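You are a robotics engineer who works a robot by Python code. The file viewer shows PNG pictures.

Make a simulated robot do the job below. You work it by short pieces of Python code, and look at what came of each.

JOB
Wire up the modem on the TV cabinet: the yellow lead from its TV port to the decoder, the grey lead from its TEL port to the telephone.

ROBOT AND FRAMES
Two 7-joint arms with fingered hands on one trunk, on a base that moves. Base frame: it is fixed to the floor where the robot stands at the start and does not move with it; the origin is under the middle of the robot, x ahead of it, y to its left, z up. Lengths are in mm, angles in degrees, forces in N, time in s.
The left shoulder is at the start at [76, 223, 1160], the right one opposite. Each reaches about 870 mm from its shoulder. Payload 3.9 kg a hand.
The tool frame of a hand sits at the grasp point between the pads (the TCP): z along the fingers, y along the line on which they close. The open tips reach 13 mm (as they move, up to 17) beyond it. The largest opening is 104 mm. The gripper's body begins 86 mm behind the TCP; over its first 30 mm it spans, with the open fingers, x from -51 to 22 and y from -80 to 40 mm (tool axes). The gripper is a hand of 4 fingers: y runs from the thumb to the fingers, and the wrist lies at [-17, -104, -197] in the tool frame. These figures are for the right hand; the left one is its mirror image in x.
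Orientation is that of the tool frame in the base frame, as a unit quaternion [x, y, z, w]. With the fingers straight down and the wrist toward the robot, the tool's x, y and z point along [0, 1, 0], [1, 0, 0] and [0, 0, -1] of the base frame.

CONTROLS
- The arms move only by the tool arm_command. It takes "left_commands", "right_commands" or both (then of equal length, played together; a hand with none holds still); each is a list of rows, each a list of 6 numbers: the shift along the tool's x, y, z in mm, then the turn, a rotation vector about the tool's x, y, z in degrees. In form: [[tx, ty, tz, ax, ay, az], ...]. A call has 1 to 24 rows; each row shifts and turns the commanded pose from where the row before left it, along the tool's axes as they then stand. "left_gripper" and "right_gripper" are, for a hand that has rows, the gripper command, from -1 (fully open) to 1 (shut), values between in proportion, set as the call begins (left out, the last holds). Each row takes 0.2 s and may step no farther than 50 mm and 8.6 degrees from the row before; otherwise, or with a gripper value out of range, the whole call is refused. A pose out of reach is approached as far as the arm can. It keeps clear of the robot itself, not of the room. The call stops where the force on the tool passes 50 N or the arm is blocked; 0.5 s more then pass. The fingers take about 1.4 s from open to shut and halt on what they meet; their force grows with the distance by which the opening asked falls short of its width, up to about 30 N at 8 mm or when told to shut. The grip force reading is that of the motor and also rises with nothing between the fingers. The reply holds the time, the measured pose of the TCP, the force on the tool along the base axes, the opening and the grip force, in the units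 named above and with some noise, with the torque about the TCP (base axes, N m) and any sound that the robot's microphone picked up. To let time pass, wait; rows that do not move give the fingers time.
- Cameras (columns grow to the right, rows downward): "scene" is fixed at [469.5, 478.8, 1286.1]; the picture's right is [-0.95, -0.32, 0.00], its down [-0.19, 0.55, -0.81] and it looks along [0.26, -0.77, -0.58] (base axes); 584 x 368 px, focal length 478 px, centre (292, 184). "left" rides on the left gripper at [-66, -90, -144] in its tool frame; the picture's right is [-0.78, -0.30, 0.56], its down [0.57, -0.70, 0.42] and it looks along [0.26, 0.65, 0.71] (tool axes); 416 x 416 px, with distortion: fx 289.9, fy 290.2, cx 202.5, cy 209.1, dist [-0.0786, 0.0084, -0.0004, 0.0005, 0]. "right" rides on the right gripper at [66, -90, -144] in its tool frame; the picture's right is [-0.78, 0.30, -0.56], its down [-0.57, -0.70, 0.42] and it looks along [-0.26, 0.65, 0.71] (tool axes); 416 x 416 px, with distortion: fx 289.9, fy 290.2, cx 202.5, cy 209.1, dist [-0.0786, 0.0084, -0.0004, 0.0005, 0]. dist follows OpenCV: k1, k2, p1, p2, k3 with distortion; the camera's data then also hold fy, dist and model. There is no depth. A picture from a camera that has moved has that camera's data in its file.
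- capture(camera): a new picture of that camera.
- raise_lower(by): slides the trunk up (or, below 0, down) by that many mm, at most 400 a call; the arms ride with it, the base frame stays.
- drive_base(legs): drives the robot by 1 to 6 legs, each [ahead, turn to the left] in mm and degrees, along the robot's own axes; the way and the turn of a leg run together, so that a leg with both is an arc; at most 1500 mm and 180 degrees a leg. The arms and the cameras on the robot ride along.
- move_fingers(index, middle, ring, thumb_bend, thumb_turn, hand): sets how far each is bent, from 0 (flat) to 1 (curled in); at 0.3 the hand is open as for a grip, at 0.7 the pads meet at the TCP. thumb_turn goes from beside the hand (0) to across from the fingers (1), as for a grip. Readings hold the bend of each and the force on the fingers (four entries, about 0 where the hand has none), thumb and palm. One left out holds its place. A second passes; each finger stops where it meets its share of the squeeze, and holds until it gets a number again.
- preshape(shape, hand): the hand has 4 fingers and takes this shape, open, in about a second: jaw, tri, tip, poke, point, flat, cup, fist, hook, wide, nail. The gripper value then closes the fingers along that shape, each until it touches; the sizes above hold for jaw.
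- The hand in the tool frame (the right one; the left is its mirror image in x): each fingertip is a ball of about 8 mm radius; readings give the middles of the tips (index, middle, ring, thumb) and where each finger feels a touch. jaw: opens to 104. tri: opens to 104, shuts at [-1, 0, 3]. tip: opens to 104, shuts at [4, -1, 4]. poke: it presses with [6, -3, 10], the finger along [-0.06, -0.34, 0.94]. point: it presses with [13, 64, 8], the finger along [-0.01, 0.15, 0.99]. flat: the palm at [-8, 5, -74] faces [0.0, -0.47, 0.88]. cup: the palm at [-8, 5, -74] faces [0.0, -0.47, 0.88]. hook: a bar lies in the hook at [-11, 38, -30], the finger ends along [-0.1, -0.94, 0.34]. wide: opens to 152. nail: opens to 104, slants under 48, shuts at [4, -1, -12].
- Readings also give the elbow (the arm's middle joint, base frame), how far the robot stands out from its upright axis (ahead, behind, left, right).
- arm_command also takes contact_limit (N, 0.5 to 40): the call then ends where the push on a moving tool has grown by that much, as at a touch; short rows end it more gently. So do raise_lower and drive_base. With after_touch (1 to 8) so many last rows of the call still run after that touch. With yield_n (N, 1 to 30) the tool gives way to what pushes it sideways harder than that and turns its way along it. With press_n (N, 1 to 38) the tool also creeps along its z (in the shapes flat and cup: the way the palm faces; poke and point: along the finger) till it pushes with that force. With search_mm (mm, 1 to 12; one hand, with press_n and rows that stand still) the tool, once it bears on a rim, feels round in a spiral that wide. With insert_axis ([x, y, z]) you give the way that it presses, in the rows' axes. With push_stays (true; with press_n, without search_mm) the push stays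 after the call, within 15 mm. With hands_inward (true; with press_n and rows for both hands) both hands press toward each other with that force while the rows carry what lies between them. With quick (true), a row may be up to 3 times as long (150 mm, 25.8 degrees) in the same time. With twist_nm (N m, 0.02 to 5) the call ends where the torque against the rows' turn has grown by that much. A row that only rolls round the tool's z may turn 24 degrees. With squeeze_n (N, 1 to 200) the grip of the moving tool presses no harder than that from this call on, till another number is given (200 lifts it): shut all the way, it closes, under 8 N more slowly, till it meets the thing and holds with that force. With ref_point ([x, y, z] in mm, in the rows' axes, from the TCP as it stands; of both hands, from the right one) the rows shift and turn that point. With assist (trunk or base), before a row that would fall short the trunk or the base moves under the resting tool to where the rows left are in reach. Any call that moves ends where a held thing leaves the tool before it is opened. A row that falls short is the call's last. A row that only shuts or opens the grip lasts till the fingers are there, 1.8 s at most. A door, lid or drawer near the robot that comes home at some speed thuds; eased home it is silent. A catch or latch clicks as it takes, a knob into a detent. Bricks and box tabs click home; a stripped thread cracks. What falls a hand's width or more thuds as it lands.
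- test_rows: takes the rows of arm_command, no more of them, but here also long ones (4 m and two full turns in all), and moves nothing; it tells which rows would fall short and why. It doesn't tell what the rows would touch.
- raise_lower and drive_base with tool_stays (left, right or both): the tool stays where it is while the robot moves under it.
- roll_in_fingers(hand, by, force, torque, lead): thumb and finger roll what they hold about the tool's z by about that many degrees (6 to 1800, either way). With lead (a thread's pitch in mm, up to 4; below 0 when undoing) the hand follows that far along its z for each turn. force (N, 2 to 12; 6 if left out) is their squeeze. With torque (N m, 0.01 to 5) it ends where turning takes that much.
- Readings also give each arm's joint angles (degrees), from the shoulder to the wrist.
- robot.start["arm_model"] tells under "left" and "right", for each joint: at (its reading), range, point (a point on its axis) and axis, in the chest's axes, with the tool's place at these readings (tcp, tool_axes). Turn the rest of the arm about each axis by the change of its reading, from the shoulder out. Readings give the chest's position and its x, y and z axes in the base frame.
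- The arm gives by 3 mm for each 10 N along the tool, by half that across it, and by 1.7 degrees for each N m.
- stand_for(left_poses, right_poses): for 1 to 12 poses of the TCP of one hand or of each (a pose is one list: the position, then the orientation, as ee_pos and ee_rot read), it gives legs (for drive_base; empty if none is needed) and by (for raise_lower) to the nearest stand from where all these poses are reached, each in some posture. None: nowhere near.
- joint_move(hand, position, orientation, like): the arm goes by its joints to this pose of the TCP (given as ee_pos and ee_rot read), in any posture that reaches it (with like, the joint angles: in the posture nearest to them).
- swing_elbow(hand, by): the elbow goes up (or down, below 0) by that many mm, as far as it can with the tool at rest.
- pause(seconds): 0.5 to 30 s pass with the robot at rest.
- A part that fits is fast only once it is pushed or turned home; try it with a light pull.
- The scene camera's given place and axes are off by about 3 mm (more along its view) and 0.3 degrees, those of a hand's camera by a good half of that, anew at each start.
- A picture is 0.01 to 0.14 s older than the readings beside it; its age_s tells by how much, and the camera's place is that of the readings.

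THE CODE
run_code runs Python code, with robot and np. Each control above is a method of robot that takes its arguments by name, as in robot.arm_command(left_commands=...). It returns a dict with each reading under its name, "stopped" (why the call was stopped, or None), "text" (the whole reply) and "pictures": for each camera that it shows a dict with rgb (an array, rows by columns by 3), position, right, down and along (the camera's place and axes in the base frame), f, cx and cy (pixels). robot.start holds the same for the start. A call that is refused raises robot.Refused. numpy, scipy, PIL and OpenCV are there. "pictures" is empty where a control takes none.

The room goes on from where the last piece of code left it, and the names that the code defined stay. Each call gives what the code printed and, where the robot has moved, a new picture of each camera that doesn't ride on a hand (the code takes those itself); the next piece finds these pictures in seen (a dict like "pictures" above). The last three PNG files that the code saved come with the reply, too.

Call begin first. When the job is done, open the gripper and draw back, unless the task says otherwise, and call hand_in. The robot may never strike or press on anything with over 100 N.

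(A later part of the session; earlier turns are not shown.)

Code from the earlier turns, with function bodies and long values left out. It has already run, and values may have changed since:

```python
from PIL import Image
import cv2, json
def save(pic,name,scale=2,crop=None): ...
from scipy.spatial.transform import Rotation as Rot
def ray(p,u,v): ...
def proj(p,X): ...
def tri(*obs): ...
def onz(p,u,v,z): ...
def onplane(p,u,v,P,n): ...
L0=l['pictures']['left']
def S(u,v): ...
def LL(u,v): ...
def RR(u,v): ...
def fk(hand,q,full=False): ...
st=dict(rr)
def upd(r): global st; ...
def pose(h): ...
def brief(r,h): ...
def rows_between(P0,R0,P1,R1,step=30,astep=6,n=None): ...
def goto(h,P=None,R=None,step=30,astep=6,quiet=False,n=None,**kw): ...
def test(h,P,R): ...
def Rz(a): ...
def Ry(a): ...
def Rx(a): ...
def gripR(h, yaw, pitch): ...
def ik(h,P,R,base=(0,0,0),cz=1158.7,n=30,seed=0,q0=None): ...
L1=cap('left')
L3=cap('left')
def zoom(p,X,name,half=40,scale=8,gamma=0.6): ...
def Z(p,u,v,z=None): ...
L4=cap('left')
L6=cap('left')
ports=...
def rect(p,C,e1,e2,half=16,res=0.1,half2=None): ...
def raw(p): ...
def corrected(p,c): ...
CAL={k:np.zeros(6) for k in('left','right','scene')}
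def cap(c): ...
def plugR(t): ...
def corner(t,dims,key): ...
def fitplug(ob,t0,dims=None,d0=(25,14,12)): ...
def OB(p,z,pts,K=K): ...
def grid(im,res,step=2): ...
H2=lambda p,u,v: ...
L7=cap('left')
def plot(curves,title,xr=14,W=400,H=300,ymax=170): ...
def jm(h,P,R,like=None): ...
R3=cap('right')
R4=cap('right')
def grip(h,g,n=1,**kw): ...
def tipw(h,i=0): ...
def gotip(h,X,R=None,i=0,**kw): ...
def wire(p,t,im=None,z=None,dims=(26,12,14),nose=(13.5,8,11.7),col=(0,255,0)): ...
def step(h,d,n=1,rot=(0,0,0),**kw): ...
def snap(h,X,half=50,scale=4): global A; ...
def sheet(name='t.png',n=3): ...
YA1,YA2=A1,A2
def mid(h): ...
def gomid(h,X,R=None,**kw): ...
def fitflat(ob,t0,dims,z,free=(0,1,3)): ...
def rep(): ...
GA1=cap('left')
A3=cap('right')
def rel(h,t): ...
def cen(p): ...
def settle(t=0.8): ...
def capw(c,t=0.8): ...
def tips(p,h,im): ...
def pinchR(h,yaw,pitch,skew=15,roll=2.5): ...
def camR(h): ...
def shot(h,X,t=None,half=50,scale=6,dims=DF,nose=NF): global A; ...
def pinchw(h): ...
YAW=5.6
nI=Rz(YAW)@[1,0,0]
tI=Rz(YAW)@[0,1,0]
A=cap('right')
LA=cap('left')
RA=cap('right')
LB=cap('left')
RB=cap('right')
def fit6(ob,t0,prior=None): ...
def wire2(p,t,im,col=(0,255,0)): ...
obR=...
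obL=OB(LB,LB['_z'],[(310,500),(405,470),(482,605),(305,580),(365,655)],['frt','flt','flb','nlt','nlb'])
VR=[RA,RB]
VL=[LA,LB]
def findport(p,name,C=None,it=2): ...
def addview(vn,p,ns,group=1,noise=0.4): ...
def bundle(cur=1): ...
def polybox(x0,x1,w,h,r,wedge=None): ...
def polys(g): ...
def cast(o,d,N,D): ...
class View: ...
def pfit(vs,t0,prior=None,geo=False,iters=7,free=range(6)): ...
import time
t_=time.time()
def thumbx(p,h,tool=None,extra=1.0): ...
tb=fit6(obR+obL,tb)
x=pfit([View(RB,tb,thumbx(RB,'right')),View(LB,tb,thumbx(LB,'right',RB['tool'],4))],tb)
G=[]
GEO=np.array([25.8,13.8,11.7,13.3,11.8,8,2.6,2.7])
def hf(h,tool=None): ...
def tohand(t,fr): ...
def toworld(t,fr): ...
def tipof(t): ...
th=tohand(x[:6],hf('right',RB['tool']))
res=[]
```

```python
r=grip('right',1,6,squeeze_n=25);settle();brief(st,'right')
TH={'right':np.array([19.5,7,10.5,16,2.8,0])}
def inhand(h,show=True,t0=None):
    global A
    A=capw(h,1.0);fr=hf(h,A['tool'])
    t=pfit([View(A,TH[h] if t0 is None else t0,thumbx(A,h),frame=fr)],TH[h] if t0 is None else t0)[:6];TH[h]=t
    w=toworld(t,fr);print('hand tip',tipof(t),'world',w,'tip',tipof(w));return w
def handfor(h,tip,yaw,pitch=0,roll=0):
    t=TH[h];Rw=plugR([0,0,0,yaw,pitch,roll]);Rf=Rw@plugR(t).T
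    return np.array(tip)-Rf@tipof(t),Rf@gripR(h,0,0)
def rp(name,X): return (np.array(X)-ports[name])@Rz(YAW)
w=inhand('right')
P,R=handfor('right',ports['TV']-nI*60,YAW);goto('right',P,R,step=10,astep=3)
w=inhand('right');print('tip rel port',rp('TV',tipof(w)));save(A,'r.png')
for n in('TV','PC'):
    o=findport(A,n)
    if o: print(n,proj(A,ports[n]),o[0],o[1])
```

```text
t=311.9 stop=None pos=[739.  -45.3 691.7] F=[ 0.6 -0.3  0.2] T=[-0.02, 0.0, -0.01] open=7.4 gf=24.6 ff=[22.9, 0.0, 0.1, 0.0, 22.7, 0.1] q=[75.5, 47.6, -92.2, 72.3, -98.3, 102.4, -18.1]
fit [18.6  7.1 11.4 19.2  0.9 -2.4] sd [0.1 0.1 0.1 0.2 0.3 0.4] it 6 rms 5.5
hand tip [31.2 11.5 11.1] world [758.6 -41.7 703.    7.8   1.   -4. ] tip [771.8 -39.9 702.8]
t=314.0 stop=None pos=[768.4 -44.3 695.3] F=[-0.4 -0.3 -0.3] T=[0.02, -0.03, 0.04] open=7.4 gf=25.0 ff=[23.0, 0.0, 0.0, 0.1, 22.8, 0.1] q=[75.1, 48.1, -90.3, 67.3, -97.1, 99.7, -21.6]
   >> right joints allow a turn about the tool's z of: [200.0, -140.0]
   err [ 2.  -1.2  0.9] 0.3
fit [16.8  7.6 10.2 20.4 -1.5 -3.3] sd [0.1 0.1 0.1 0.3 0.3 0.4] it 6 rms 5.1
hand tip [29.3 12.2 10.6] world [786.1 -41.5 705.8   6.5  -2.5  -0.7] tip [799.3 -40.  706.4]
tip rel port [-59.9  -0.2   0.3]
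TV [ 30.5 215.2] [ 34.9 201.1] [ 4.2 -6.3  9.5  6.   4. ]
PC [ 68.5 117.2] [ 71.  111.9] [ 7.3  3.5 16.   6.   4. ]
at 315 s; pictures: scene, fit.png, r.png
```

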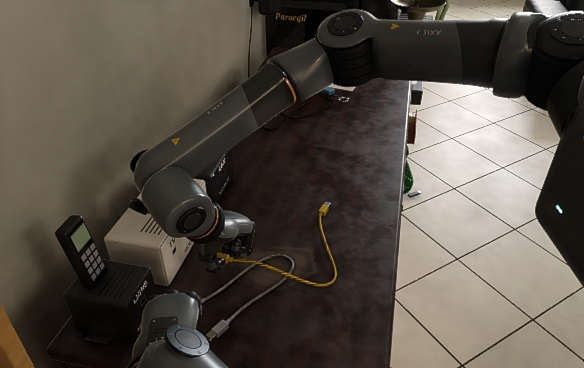

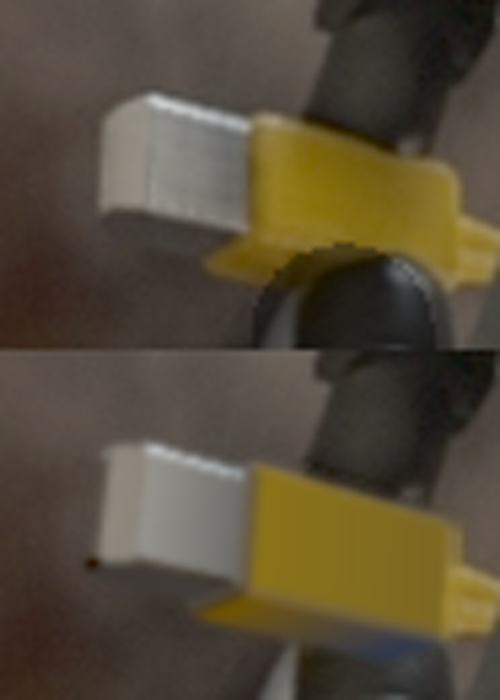

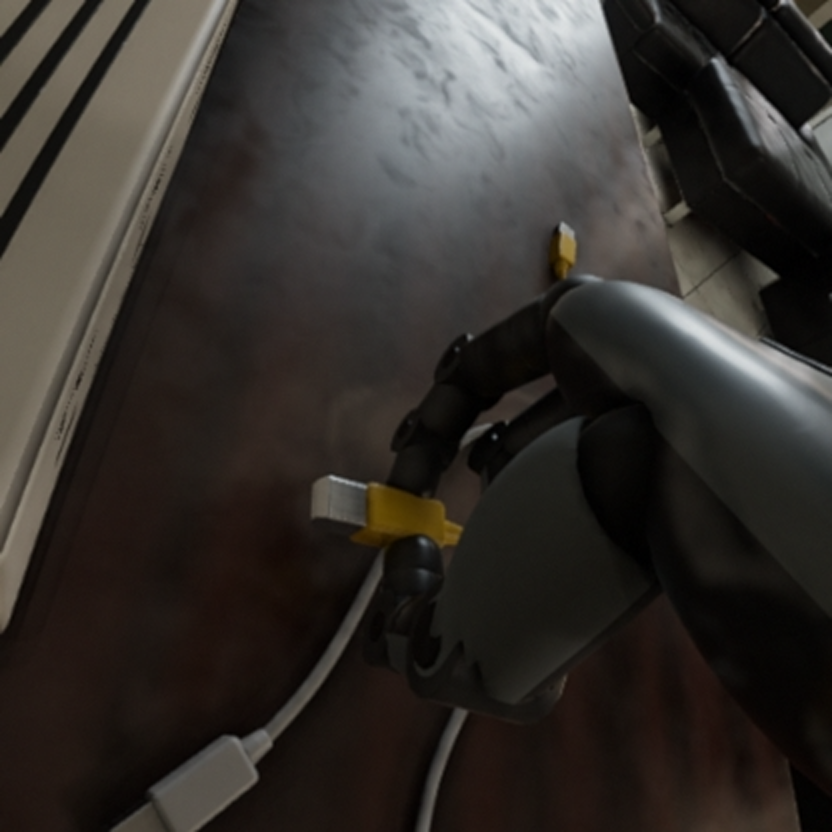

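```python
TH['right']=np.array([18,7.5,10.5,19.5,-0.5,-1.5])
P,R=handfor('right',ports['TV']-nI*12,YAW);goto('right',P,R,step=4,astep=3,contact_limit=3)
settle();A=cap('right');LA2=cap('left');save(A,'r.png');save(LA2,'l.png')
print(rp('TV',tipof(toworld(TH['right'],hf('right')))))
```

```text
t=317.8 stop=None pos=[813.2 -39.  694.3] F=[-0.6 -0.6  0.2] T=[0.04, 0.02, -0.01] open=7.4 gf=25.2 ff=[25.5, 0.1, 0.0, 0.1, 24.3, 0.0] q=[76.3, 39.6, -90.8, 48.9, -97.9, 101.0, -32.2]
   >> right joints allow a turn about the tool's z of: [50.0, -130.0]
   err [-1.2  0.1 -1.4] 0.1
[-13.3   0.3  -1.7]
at 319 s; pictures: scene, r.png, l.png
```

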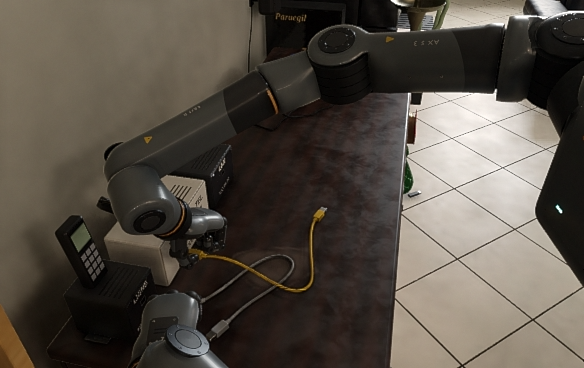

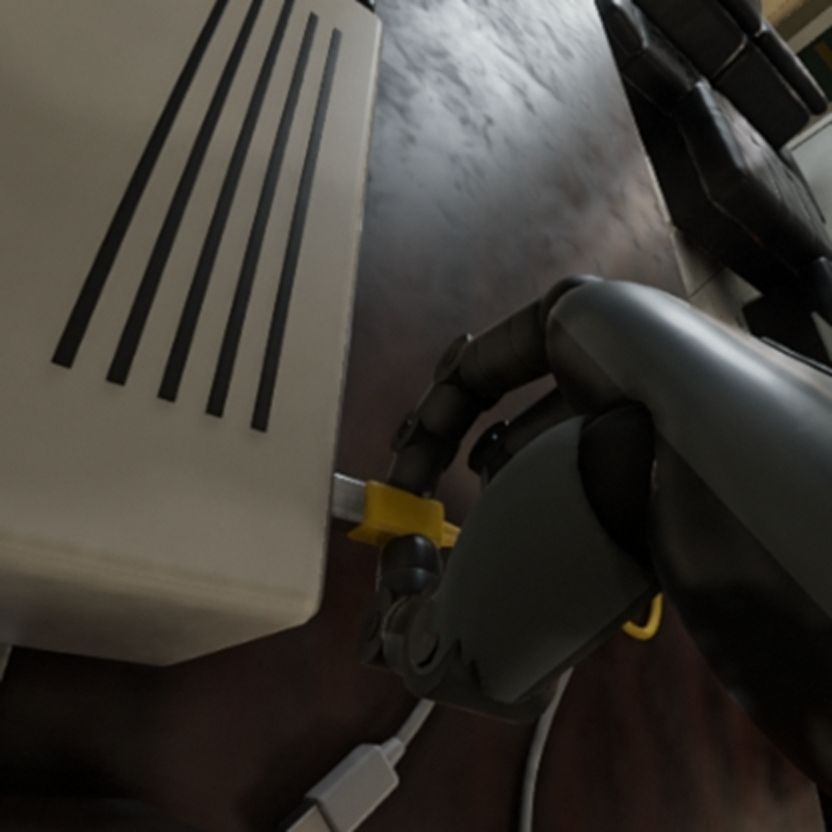

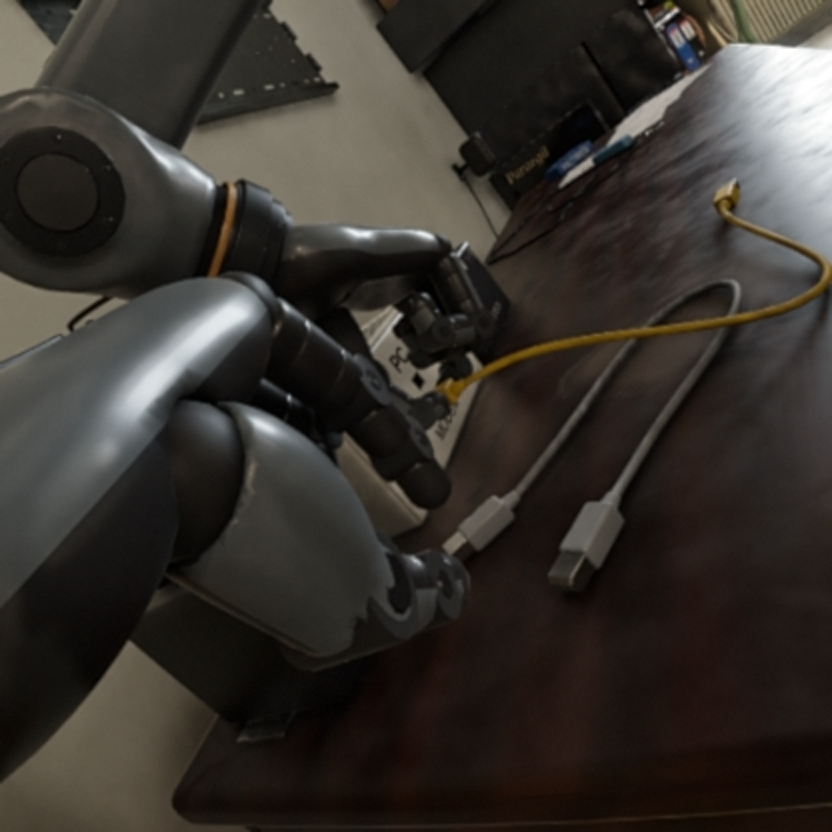

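```python
print('cam',A['position'],A['along'])
print('top right',tri(H2(L4,234,214),H2(L6,58,80),H2(L1,328,215),H2(L0,300,155)))
print('top left',tri(H2(L4,180,262),H2(L3,55,20),H2(L1,295,245),H2(L0,275,178)))
print('bottom right',tri(H2(L3,305,160),H2(L6,258,238),H2(L1,402,298)))
print('phone top front right',tri(H2(L3,388,172),H2(L6,358,217),H2(L7,292,213)))
S3=cap('scene');_=zoom(S3,A['position'],'z1.png',60,8)
```

```text
cam [897.1  28.3 835.7] [-0.4 -0.6 -0.7]
top right (array([937.6,  67.1, 843.5]), [0.6, 1.4, 0.1, 0.6])
top left (array([933.3, 104.8, 845.1]), [2.6, 0.4, 0.2, 1.5])
bottom right (array([917.5,  67.6, 737.9]), [1.6, 1.5, 0.9])
phone top front right (array([856.4,  38.8, 736.3]), [1.2, 1.2, 1.2])
z1.png origin 58 148 scale 8
at 319 s; pictures: z1.png
```

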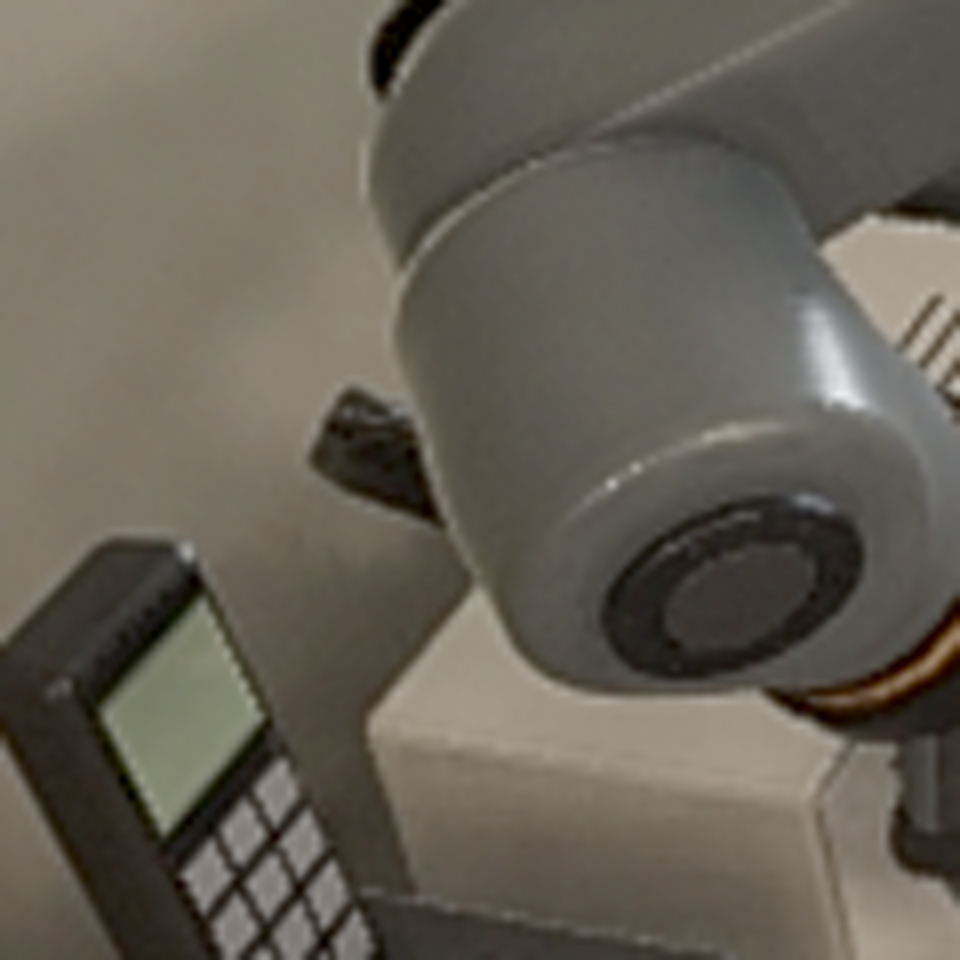

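```python
ims=[]
def cambox(p,lo=(-14,-14,-26),hi=(14,14,2)):
    M=np.c_[p['right'],p['down'],p['along']]
    return p['position']+np.array([[x,y,z] for x in(lo[0],hi[0]) for y in(lo[1],hi[1]) for z in(lo[2],hi[2])])@M.T
for pl,pr in((LA,RA),(LB,RB),(VL[3],VR[3]),(S3,A)):
    im=zoom(pl,pr['position']-pr['along']*12,None,45,5);u0,v0,s=pl['_z'];uv=(proj(pl,cambox(pr))-[u0,v0]+.5)*s-.5
    for i in range(8):
        for b in(1,2,4):
            if not i&b: cv2.line(im,tuple(int(x) for x in uv[i]),tuple(int(x) for x in uv[i|b]),(0,255,0),1)
    ims.append(im)
Image.fromarray(np.hstack(ims)).save('t.png');print(cambox(A)+nI*27)
```

```text
[[951.9  35.3 852. ]
 [940.   19.8 831.9]
 [940.9  58.4 840.8]
 [929.   43.  820.7]
 [929.1  32.1 868. ]
 [917.2  16.7 847.8]
 [918.1  55.3 856.7]
 [906.2  39.8 836.6]]
at 319 s; pictures: t.png
```

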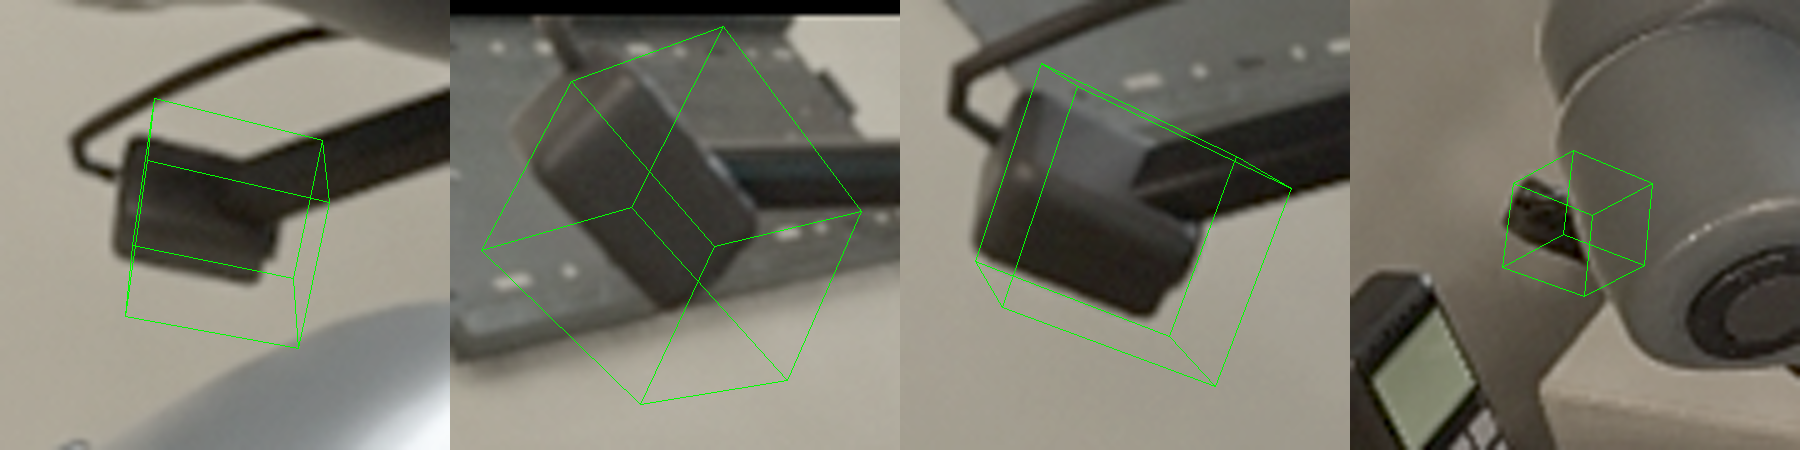

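```python
def tipnow(h): return tipof(toworld(TH[h],hf(h)))
def servo(h,name,rel,n=3,tol=0.4):
    for i in range(n):
        e=np.array(rel)-rp(name,tipnow(h))
        if np.abs(e[1:]).max()<tol and abs(e[0])<1: break
        step(h,Rz(YAW)@e,max(1,int(np.linalg.norm(e)/4)+1));settle()
    print('at',rp(name,tipnow(h)))
servo('right','TV',(-4,0,0))
def push(h,name,d,lim,n=None):
    r=step(h,nI*d,n or max(1,int(abs(d))),contact_limit=lim);settle(.6)
    print(r['stopped'],'| tip',rp(name,tipnow(h)),'F',np.array(st[h+'_force'])@Rz(YAW),st[h+'_finger forces'],st[h+'_opening'],[ln for ln in r['text'].split('\n') if 'sound' in ln or 'touch' in ln]);return r
r=push('right','TV',10,3);print(r['text'])
A=cap('right');_=zoom(A,tipnow('right')-nI*20,'z1.png',60,7)
```

```text
at [-4.2 -1.1  1.4]
stopped in row 10 (right hand): the force on the tool changed by as much as was asked; the commanded pose now lies on the row's line, as far along as the tool got | tip [3.4 0.5 1.7] F [-1.2 -0.5 -0.8] [27.5, 0.0, 0.0, 0.0, 23.7, 0.1] 7.0 ['right_touch: [[7.6, 4.8, -11.5], -, -, [1.5, -7.9, -14.3]]']
clock: 325.5
left_ee_pos: [744.0, 117.3, 727.5]
left_ee_rot: [0.939, 0.208, 0.058, 0.269]
left_force: [-1.0, 0.1, 0.1]
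left_torque: [0.03, -0.01, 0.03]
left_opening: 15.4
left_grip_force: 0.0
left_shape: tip
left_bend: [0.64, 0.93, 0.95, 0.64, 1.0]
left_finger forces: [0.0, 0.1, 0.0, 0.0, 0.0, 0.1]
left_fingertips: [[-7.9, 14.9, 4.2], [10.8, -2.4, -46.2], [30.0, -6.9, -54.9], [-0.1, -16.7, 2.8]]
left_joint angles: [38.2, 20.1, -33.8, 80.7, 92.9, -55.2, -59.4]
left_elbow: [331.6, 363.8, 849.6]
right_ee_pos: [829.7, -37.3, 697.4]
right_ee_rot: [0.993, -0.12, -0.009, -0.01]
right_force: [0.1, 0.1, -0.5]
right_torque: [0.01, 0.0, 0.0]
right_opening: 7.0
right_grip_force: 25.0
right_shape: nail
right_bend: [0.75, 1.0, 1.0, 0.5, 1.0]
right_finger forces: [27.3, 0.1, 0.0, 0.0, 23.9, 0.1]
right_fingertips: [[7.6, 9.1, -11.6], [-11.1, -1.8, -56.6], [-30.3, -4.4, -64.1], [0.2, -12.8, -14.5]]
right_touch: [[7.6, 4.8, -11.5], -, -, [1.5, -7.9, -14.3]]
right_joint angles: [76.6, 36.5, -90.9, 42.1, -98.4, 100.6, -36.1]
right_elbow: [610.7, -155.7, 1020.4]
right joints allow a turn about the tool's z of: [30.0, -130.0]
trunk travel left (down, up): [-502.0, 438.0]
robot x, y, heading: [164.4, -1.5, 20.4]
stands out: [746.0, 235.0, 361.0, 374.0]
chest position: [165.7, -0.2, 1049.1]
chest axes: [[0.9387, 0.3448, -0.0002], [-0.3448, 0.9387, 0.0], [0.0002, 0.0, 1.0]]
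stopped in row 10 (right hand): the force on the tool changed by as much as was asked; the commanded pose now lies on the row's line, as far along as the tool got
z1.png origin 130 201 scale 7
at 326 s; pictures: scene, z1.png
```

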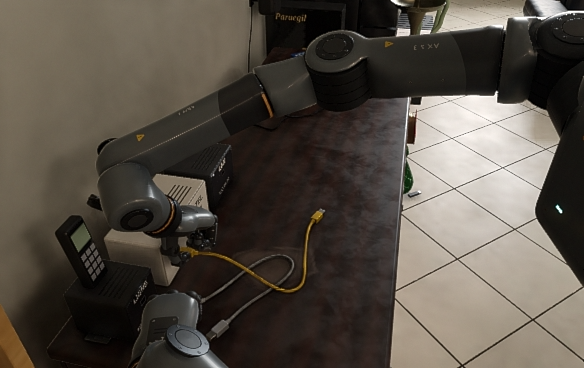

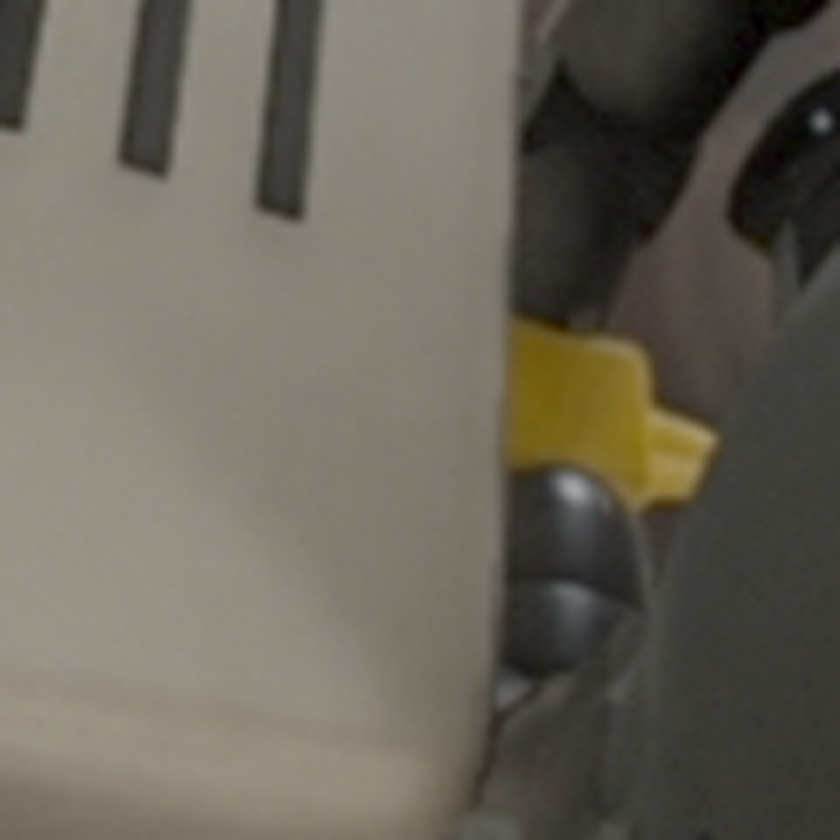

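```python
def extra(r):
    known=('clock','left_','right_','trunk travel','robot x','stands out','chest ','right joints','left joints')
    return [ln for ln in r['text'].split('\n') if not ln.startswith(known)]
def status(h,name,r=None):
    print('tip',rp(name,tipnow(h)),'F',np.array(st[h+'_force'])@Rz(YAW),'T',st[h+'_torque'],st[h+'_finger forces'],st[h+'_opening'],st.get(h+'_touch'),extra(r) if r else '')
def press(h,name,f,n=5,search=None,**kw):
    P,R=pose(h);ax=[float(x) for x in R.T@nI]
    if search: kw['search_mm']=search
    r=upd(robot.arm_command(**{h+'_commands':[[0]*6]*n},press_n=f,insert_axis=ax,**kw));status(h,name,r);return r
r=press('right','TV',10,3,search=3)
settle(.6);status('right','TV')
A=cap('right');_=zoom(A,tipnow('right')-nI*20,'z1.png',60,7);LA3=cap('left');_=zoom(LA3,tipnow('right')-nI*20,'z2.png',45,10)
```

```text
tip [ 8.1 -0.4 -0.6] F [-2.5 -0.2 -1.2] T [0.0, 0.04, 0.04] [29.8, 0.0, 0.0, 0.0, 25.5, 0.0] 6.6 [[6.5, 5.4, -11.6], None, None, [2.1, -8.1, -12.8]] ['the right tool went since the first touch: [5.5, 0.7, -1.6]', 'stopped in row 3 (right hand): it sank and bears again, or is held from two sides; the commanded pose is now the measured one']
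tip [ 8.1 -0.4 -0.6] F [-2.1  0.9 -1.1] T [-0.01, -0.02, -0.03] [29.1, 0.0, 0.0, 0.1, 25.8, 0.0] 6.6 [[7.1, 5.4, -10.7], None, None, [2.1, -7.7, -13.1]] 
z1.png origin 129 198 scale 7
z2.png origin 158 164 scale 10
at 332 s; pictures: scene, z1.png, z2.png
```

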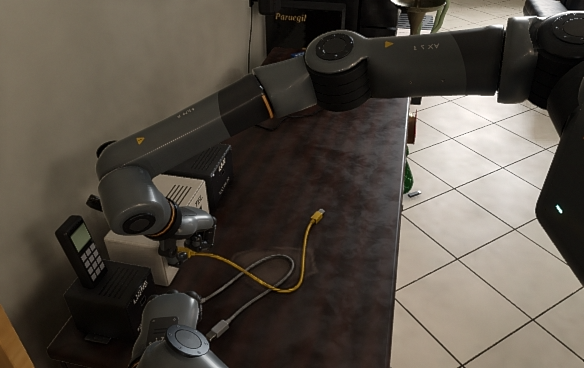

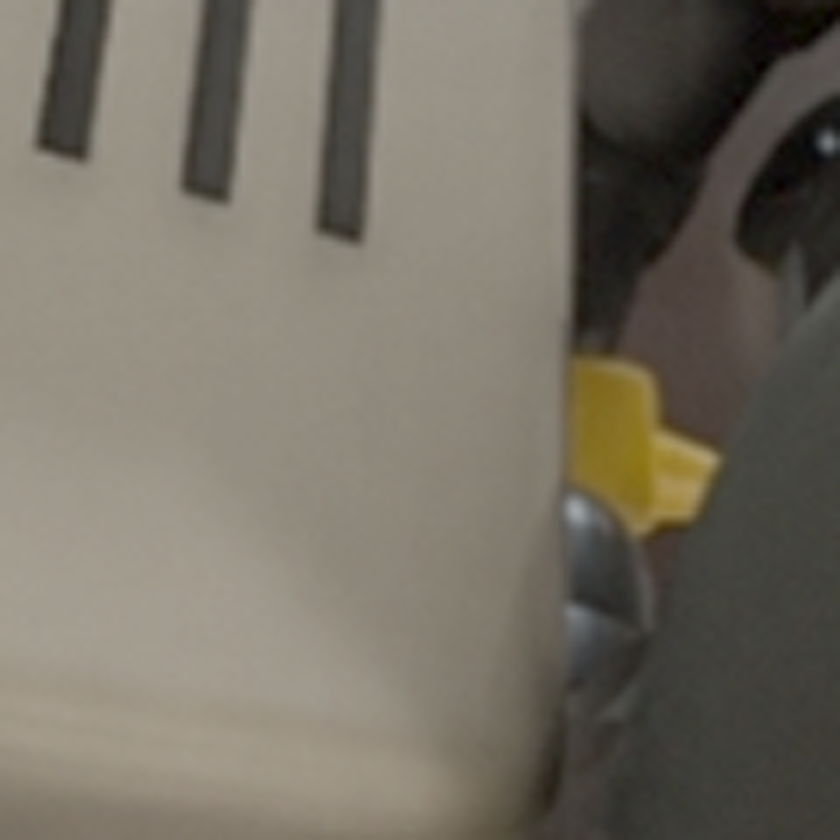

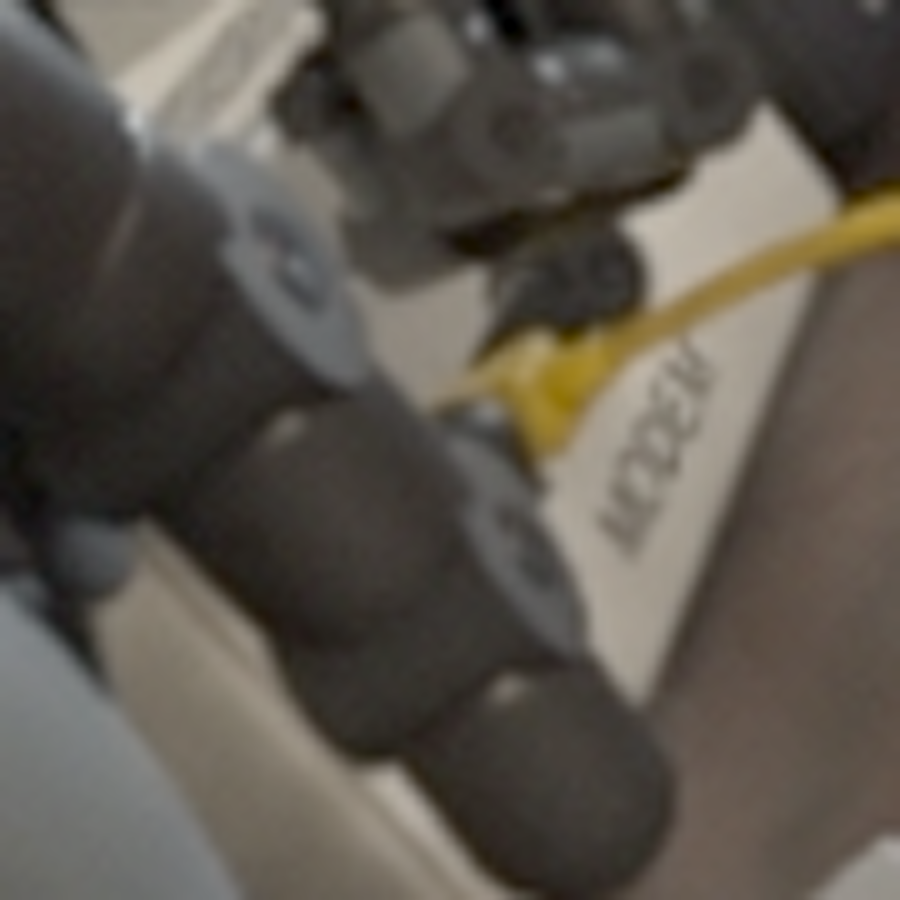

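```python
for i in range(4):
    r=step('right',nI*2,2,contact_limit=12);status('right','TV',r)
    if r['stopped']: break
settle(.6);status('right','TV')
A=cap('right');_=zoom(A,tipnow('right')-nI*20,'z1.png',60,7)
```

```text
tip [ 8.4 -0.6 -1. ] F [-7.7 -0.3 -0.6] T [0.01, -0.08, 0.03] [28.2, 0.1, 0.0, 0.0, 25.6, 0.0] 6.6 [[7.1, 4.9, -12.5], None, None, [2.7, -8.2, -12.4]] []
tip [ 8.6 -0.2  0.5] F [-9.5 -0.1 -0.3] T [0.0, -0.13, 0.03] [28.0, 0.0, 0.0, 0.1, 25.2, 0.0] 6.6 [[7.5, 4.6, -11.9], None, None, [2.3, -8.4, -13.5]] []
tip [10.2 -0.6  0.7] F [-12.4  -1.   -1. ] T [0.02, -0.18, -0.01] [28.3, 0.0, 0.0, 0.0, 25.1, 0.0] 6.6 [[6.6, 5.4, -11.5], None, None, [2.1, -8.0, -12.2]] []
tip [11.1  1.  -0.1] F [-13.1  -1.3   0.8] T [0.07, -0.33, 0.11] [27.3, 0.0, 0.0, 0.0, 28.0, 0.1] 6.6 [[7.0, 5.4, -11.5], None, None, [2.2, -8.3, -14.4]] []
tip [11.4  1.   0.2] F [-13.3  -1.7  -0.9] T [0.03, -0.31, 0.1] [28.1, 0.1, 0.0, 0.0, 28.3, 0.0] 6.6 [[7.1, 5.0, -12.3], None, None, [2.4, -7.8, -14.6]] 
z1.png origin 129 200 scale 7
at 336 s; pictures: scene, z1.png
```

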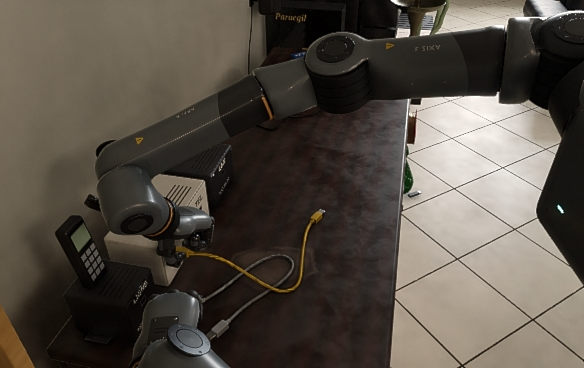

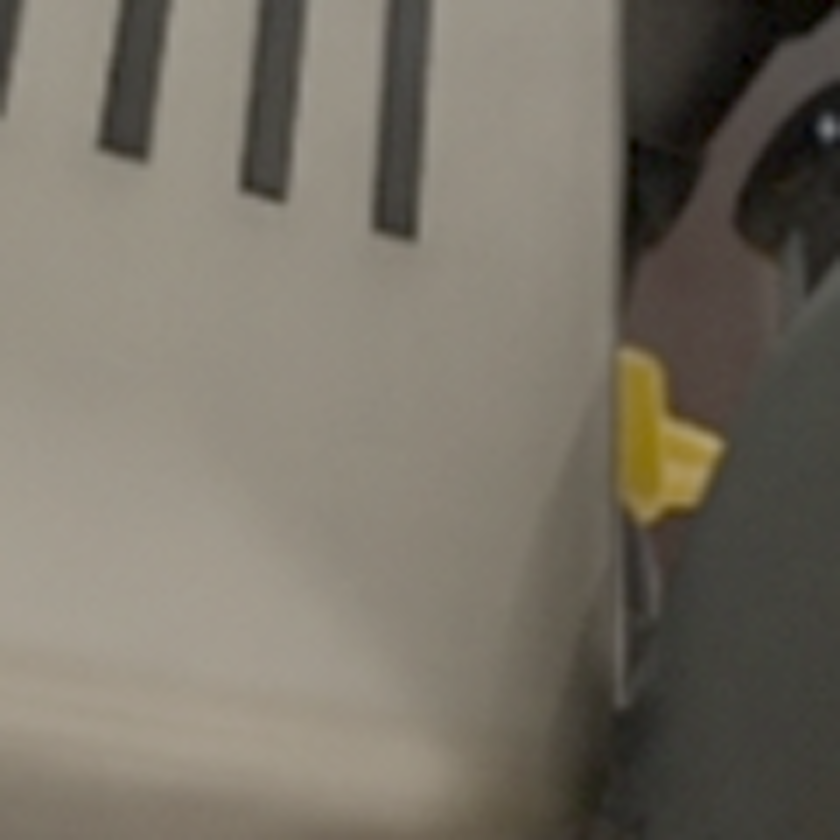

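```python
r=step('right',-nI*3.5,2);status('right','TV',r)
r=grip('right',0.45,4);status('right','TV',r)
gomid('right',pinchw('right')-nI*12+[0,0,3],quiet=True,step=4)
gomid('right',pinchw('right')-nI*20+[0,0,35],quiet=True,step=10)
gomid('right',(770,-70,790),pinchR('right',YAW+10,20),quiet=True)
grip('left',-1,4)
RC=capw('right');LC=cap('left');save(RC,'r.png')
_=zoom(RC,ports['TV']-nI*15,'z1.png',40,10);_=zoom(LC,ports['TV']-nI*15,'z2.png',30,14)
```

```text
tip [11.   1.   0.3] F [-6.3 -1.4 -2.2] T [-0.01, -0.18, 0.12] [29.0, 0.0, 0.0, 0.1, 28.2, 0.0] 6.6 [[7.4, 5.0, -11.3], None, None, [2.5, -7.4, -12.8]] []
tip [ 9.6  0.8 -0.2] F [-1.7 -0.8 -0.1] T [0.01, -0.11, 0.03] [0.0, 0.0, 0.0, 0.0, 1.6, 0.0] 32.8 [None, None, None, [11.6, -46.8, -54.0]] []
z1.png origin 28 259 scale 10
z2.png origin 174 178 scale 14
at 351 s; pictures: scene, r.png, z1.png, z2.png
```

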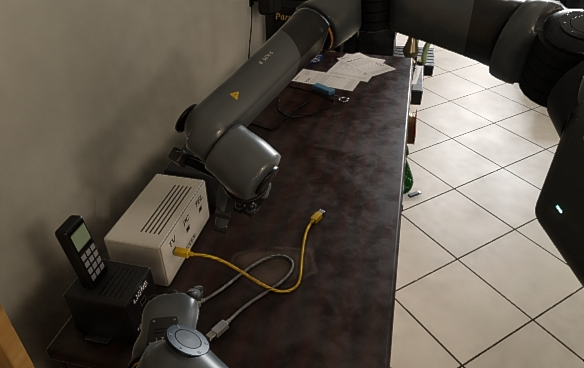

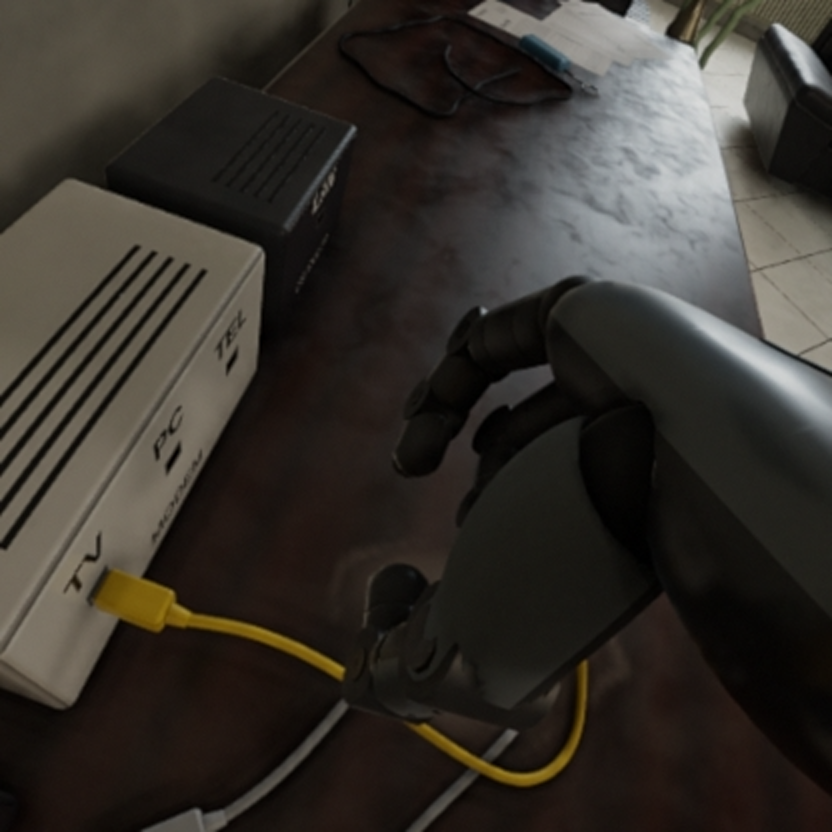

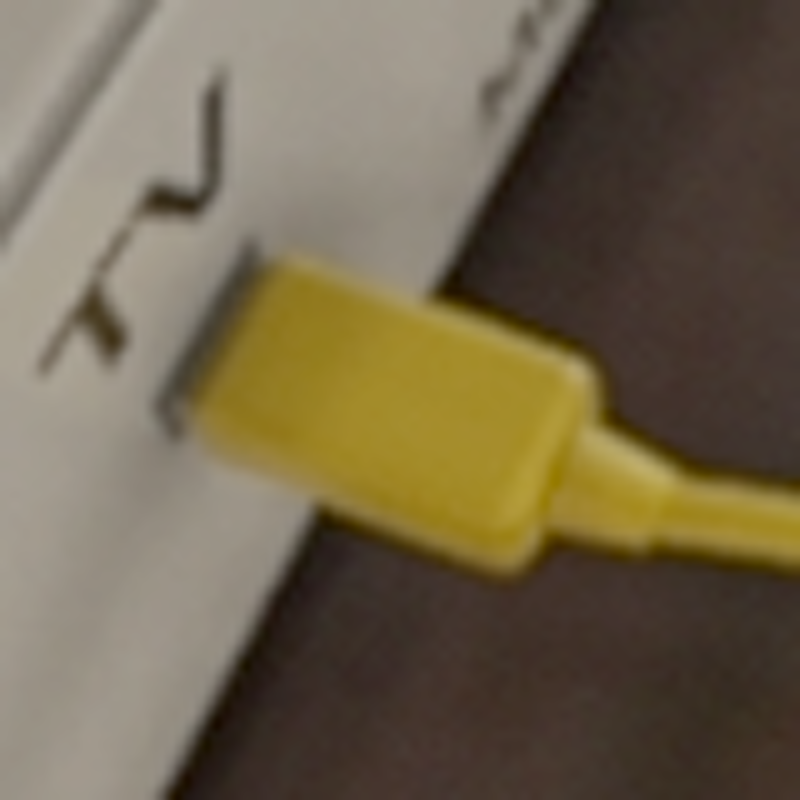

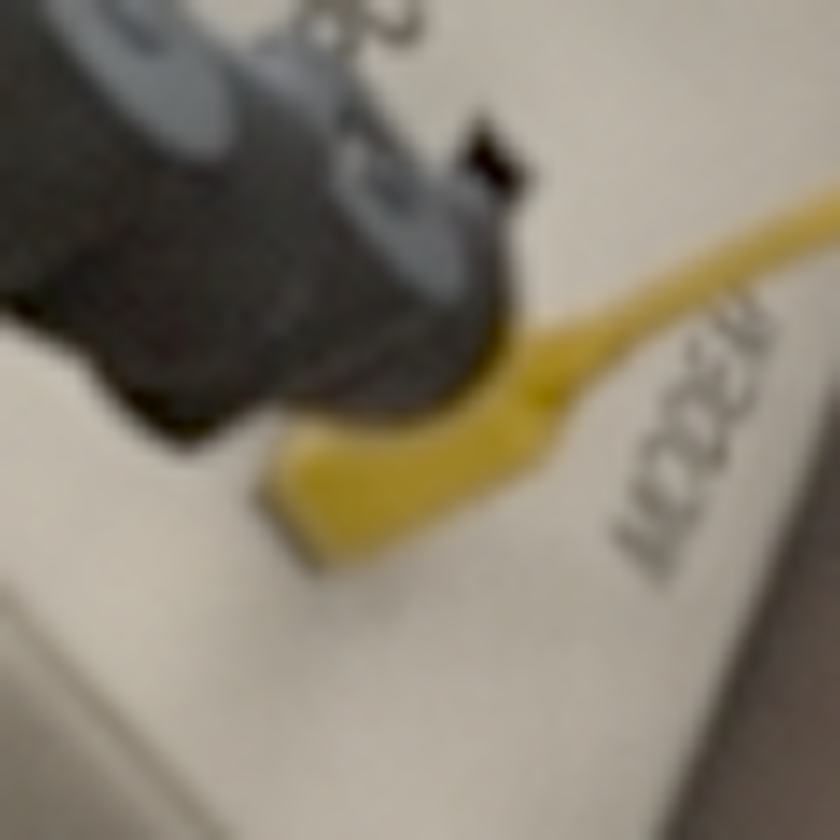

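```python
t=np.r_[ports['TV']-nI*3.5,YAW,0,0]
def bodyonly(p,t):
    u,v=proj(p,t[:3]+plugR(t)@[9,0,0]);return [(u,v,8*p['f']/np.linalg.norm(t[:3]-p['position']))]
tv=pfit([View(RC,t,bodyonly(RC,t))],t,free=(0,1))[:6];print(rp('TV',tv[:3]))
o=findport(RC,'PC');print(proj(RC,ports['PC']),o[0],o[1])
upd(robot.preshape(shape='tip',hand='right'));grip('right',0.4,6);settle();print(st['right_opening'],st['right_fingertips'])
Rk=pinchR('right',YAW,20,15,1.5)
X=ports['TV']+nI*(-3.5-18)
gomid('right',X-nI*15+[0,0,45],Rk,quiet=True);gomid('right',X+[0,0,20],Rk,step=8,quiet=True);settle()
r=gomid('right',X,Rk,step=4,contact_limit=3);settle();print(rel('right',t))
A=cap('right');im=zoom(A,X,None,50,9);wire2(A,t,im);tips(A,'right',im);Image.fromarray(im).save('z1.png')
```

```text
fit [856.9 -33.3 706.1   5.6   0.    0. ] sd [0.1 0. ] it 5 rms 3.9
[-2.   0.8  0. ]
[ 86.5 228.4] [ 86.2 228.6] [-0.4 -0.3 11.3  6.9  1.9]
30.3 [[9.0, 22.4, 4.4], [-11.7, -3.6, -45.3], [-30.1, -6.0, -53.0], [0.1, -24.8, 2.5]]
t=362.6 stop=None pos=[833.8 -33.5 707.2] F=[-0.5 -0.9  0.2] T=[0.02, 0.01, 0.01] open=30.3 gf=0.0 ff=[0.0, 0.0, 0.0, 0.0, 0.0, 0.0] q=[78.5, 45.3, -92.8, 66.8, -110.8, 93.2, -13.7]
   >> right joints allow a turn about the tool's z of: [190.0, -210.0]
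   err [ 1.8  3.  -0.5] 0.3
[array([-17.4, -20.9,  -1.2]), array([-14.5,  27.1,   0.7])]
at 364 s; pictures: scene, fit.png, z1.png
```

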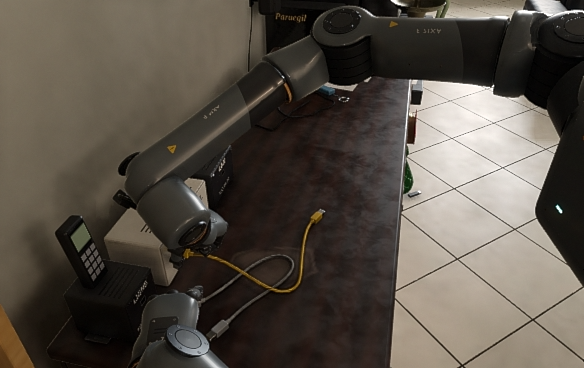

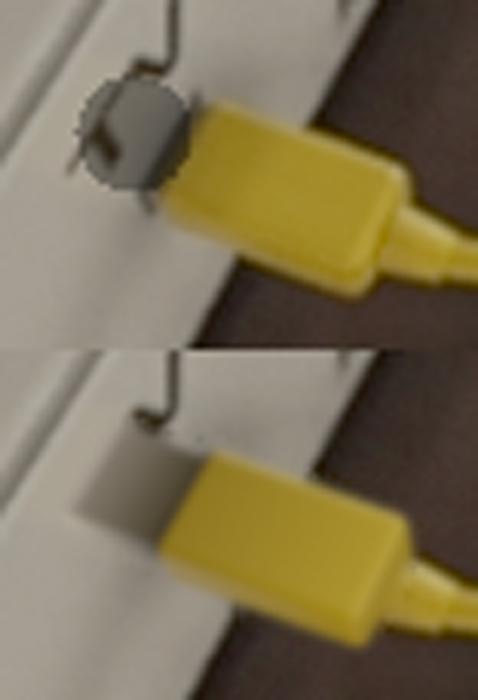

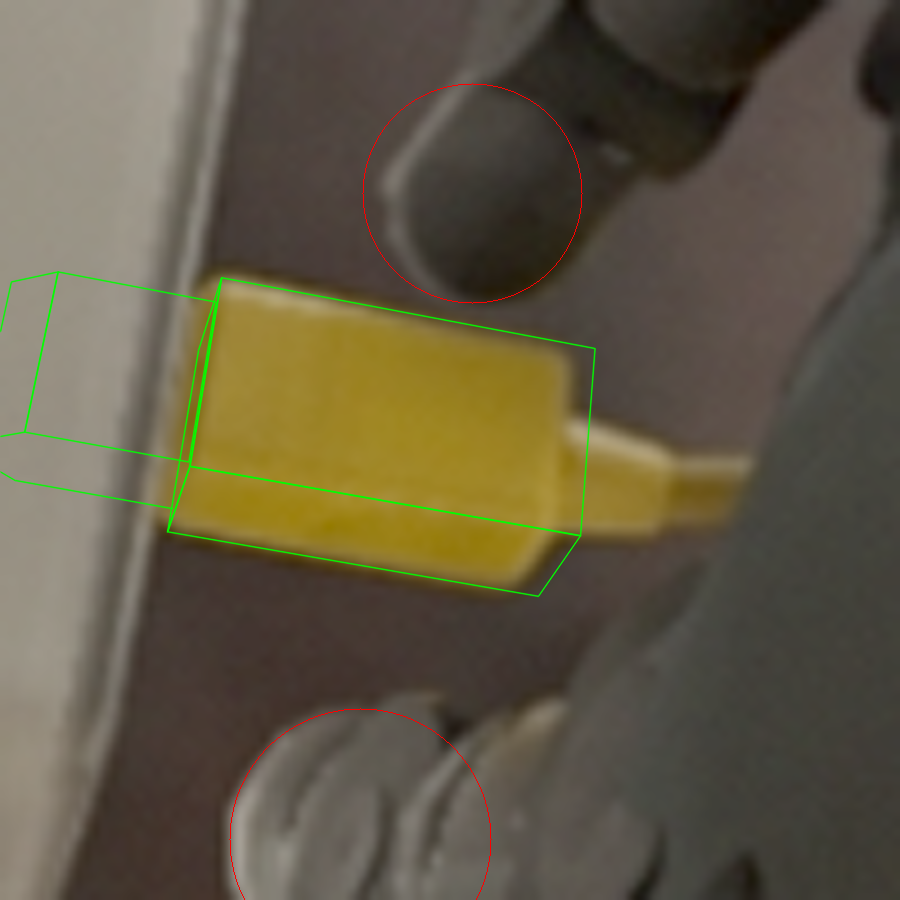

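```python
t=np.r_[ports['TV']-nI*2,YAW,0,0]
step('right',-tI*3.5-nI*0.5+[0,0,0.5],2);settle();print(rel('right',t))
r=grip('right',1,1,squeeze_n=8);settle(.5)
def st2(h,name,r=None): print('pinch',rp(name,pinchw(h)),'F',np.array(st[h+'_force'])@Rz(YAW),'T',st[h+'_torque'],st[h+'_finger forces'],st[h+'_opening'],st.get(h+'_touch'),extra(r) if r else '')
st2('right','TV',r)
r=grip('right',1,3,squeeze_n=22,yield_n=2);settle(.5);st2('right','TV',r)
T=[];shot('right',X,None,50,5)
for i in range(5):
    r=step('right',nI*2,2,contact_limit=10);st2('right','TV',r)
    if r['stopped'] or (np.array(st['right_force'])@nI)<-17 or extra(r): break
shot('right',X,None,50,5);sheet(n=2)
```

```text
[array([-20. , -24.8,  -2.1]), array([-17.1,  23.2,  -0.2])]
pinch [-20.3  -0.6  -1.3] F [ 0.7 -0.6  1.5] T [0.01, -0.01, -0.03] [8.3, 0.1, 0.0, 0.0, 8.2, 0.0] 5.1 [[6.1, 6.3, 5.0], None, None, [1.2, -7.7, 3.2]] []
pinch [-20.9  -1.9  -1. ] F [ 3.6 -0.2  0. ] T [-0.01, -0.01, -0.12] [21.4, 0.0, 0.1, 0.1, 20.4, 0.1] 5.0 [[5.6, 6.1, 4.3], None, None, [-0.1, -6.4, 3.3]] []
pinch [-21.1  -1.4  -0.7] F [-1.5 -0.7  1.2] T [-0.02, 0.01, -0.1] [21.2, 0.1, 0.0, 0.1, 20.3, 0.0] 5.0 [[6.0, 6.1, 3.8], None, None, [-1.2, -6.9, 2.7]] []
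pinch [-21.2  -0.8  -1.2] F [-4.  -1.5  0. ] T [0.05, 0.06, -0.16] [20.9, 0.1, 0.0, 0.0, 19.9, 0.0] 5.0 [[6.4, 6.4, 4.3], None, None, [-0.8, -6.8, 2.8]] []
pinch [-20.3  -1.9  -0.8] F [-7.1 -1.6  0.2] T [0.0, 0.0, -0.18] [20.2, 0.0, 0.0, 0.0, 20.1, 0.0] 5.0 [[6.5, 5.9, 3.9], None, None, [-0.6, -7.0, 3.7]] []
pinch [-19.2  -2.2  -1.7] F [-12.2  -1.9  -0.5] T [0.0, 0.04, -0.15] [21.2, 0.0, 0.0, 0.1, 20.8, 0.1] 5.0 [[6.3, 5.9, 4.8], None, None, [-0.8, -6.2, 2.9]] []
pinch [-18.9  -2.3  -1.7] F [-11.6  -0.6   0. ] T [0.0, 0.05, -0.14] [20.7, 0.0, 0.0, 0.0, 21.4, 0.1] 5.0 [[5.9, 6.1, 3.4], None, None, [-1.5, -6.4, 2.9]] []
at 375 s; pictures: scene, t.png
```

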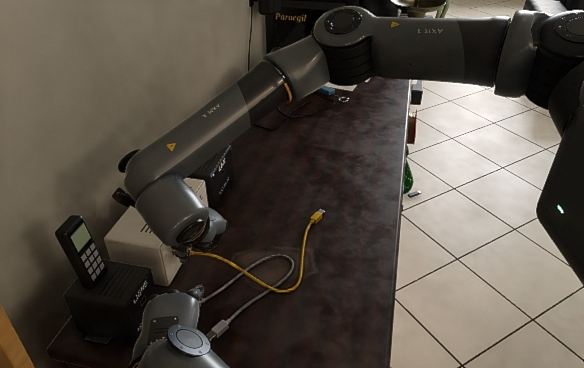

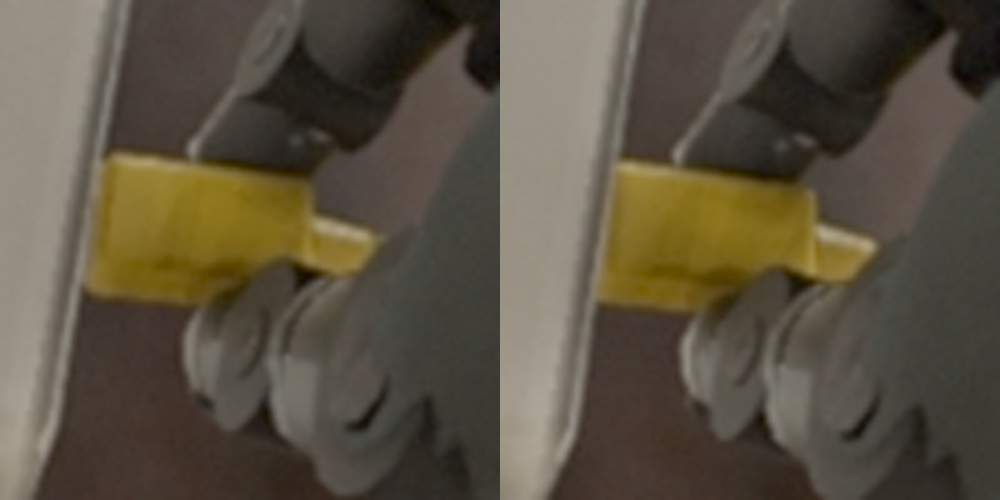

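```python
T=[]
for i in range(6):
    r=step('right',nI*1.5,1);st2('right','TV',r);shot('right',X,None,40,5)
    if r['stopped'] or (np.array(st['right_force'])@nI)<-23 or extra(r): break
sheet(n=3)
```

```text
pinch [-18.6  -2.2  -0.1] F [-15.   -0.3  -0.2] T [0.03, 0.0, -0.13] [20.7, 0.0, 0.0, 0.0, 21.7, 0.0] 4.9 [[5.9, 6.1, 3.9], None, None, [-0.4, -6.1, 2.7]] []
pinch [-19.   -1.1  -0.5] F [-16.9  -0.5   0.3] T [0.03, 0.01, -0.15] [21.6, 0.0, 0.0, 0.0, 22.1, 0.0] 5.3 [[6.3, 5.9, 4.3], None, None, [-2.1, -5.8, 2.3]] []
pinch [-16.5  -3.1  -1.4] F [-15.3  -0.1   0.9] T [0.02, 0.04, -0.2] [21.3, 0.0, 0.0, 0.0, 22.3, 0.0] 5.3 [[5.6, 6.5, 3.8], None, None, [-4.3, -4.9, 2.3]] []
pinch [-16.1  -2.2  -0.2] F [-17.   -1.    0.5] T [0.02, 0.05, -0.16] [22.3, 0.0, 0.0, 0.1, 22.8, 0.0] 3.9 [[6.0, 5.8, 4.0], None, None, [-4.0, -4.4, 1.5]] ['heard: snap']
at 380 s; pictures: scene, t.png
```

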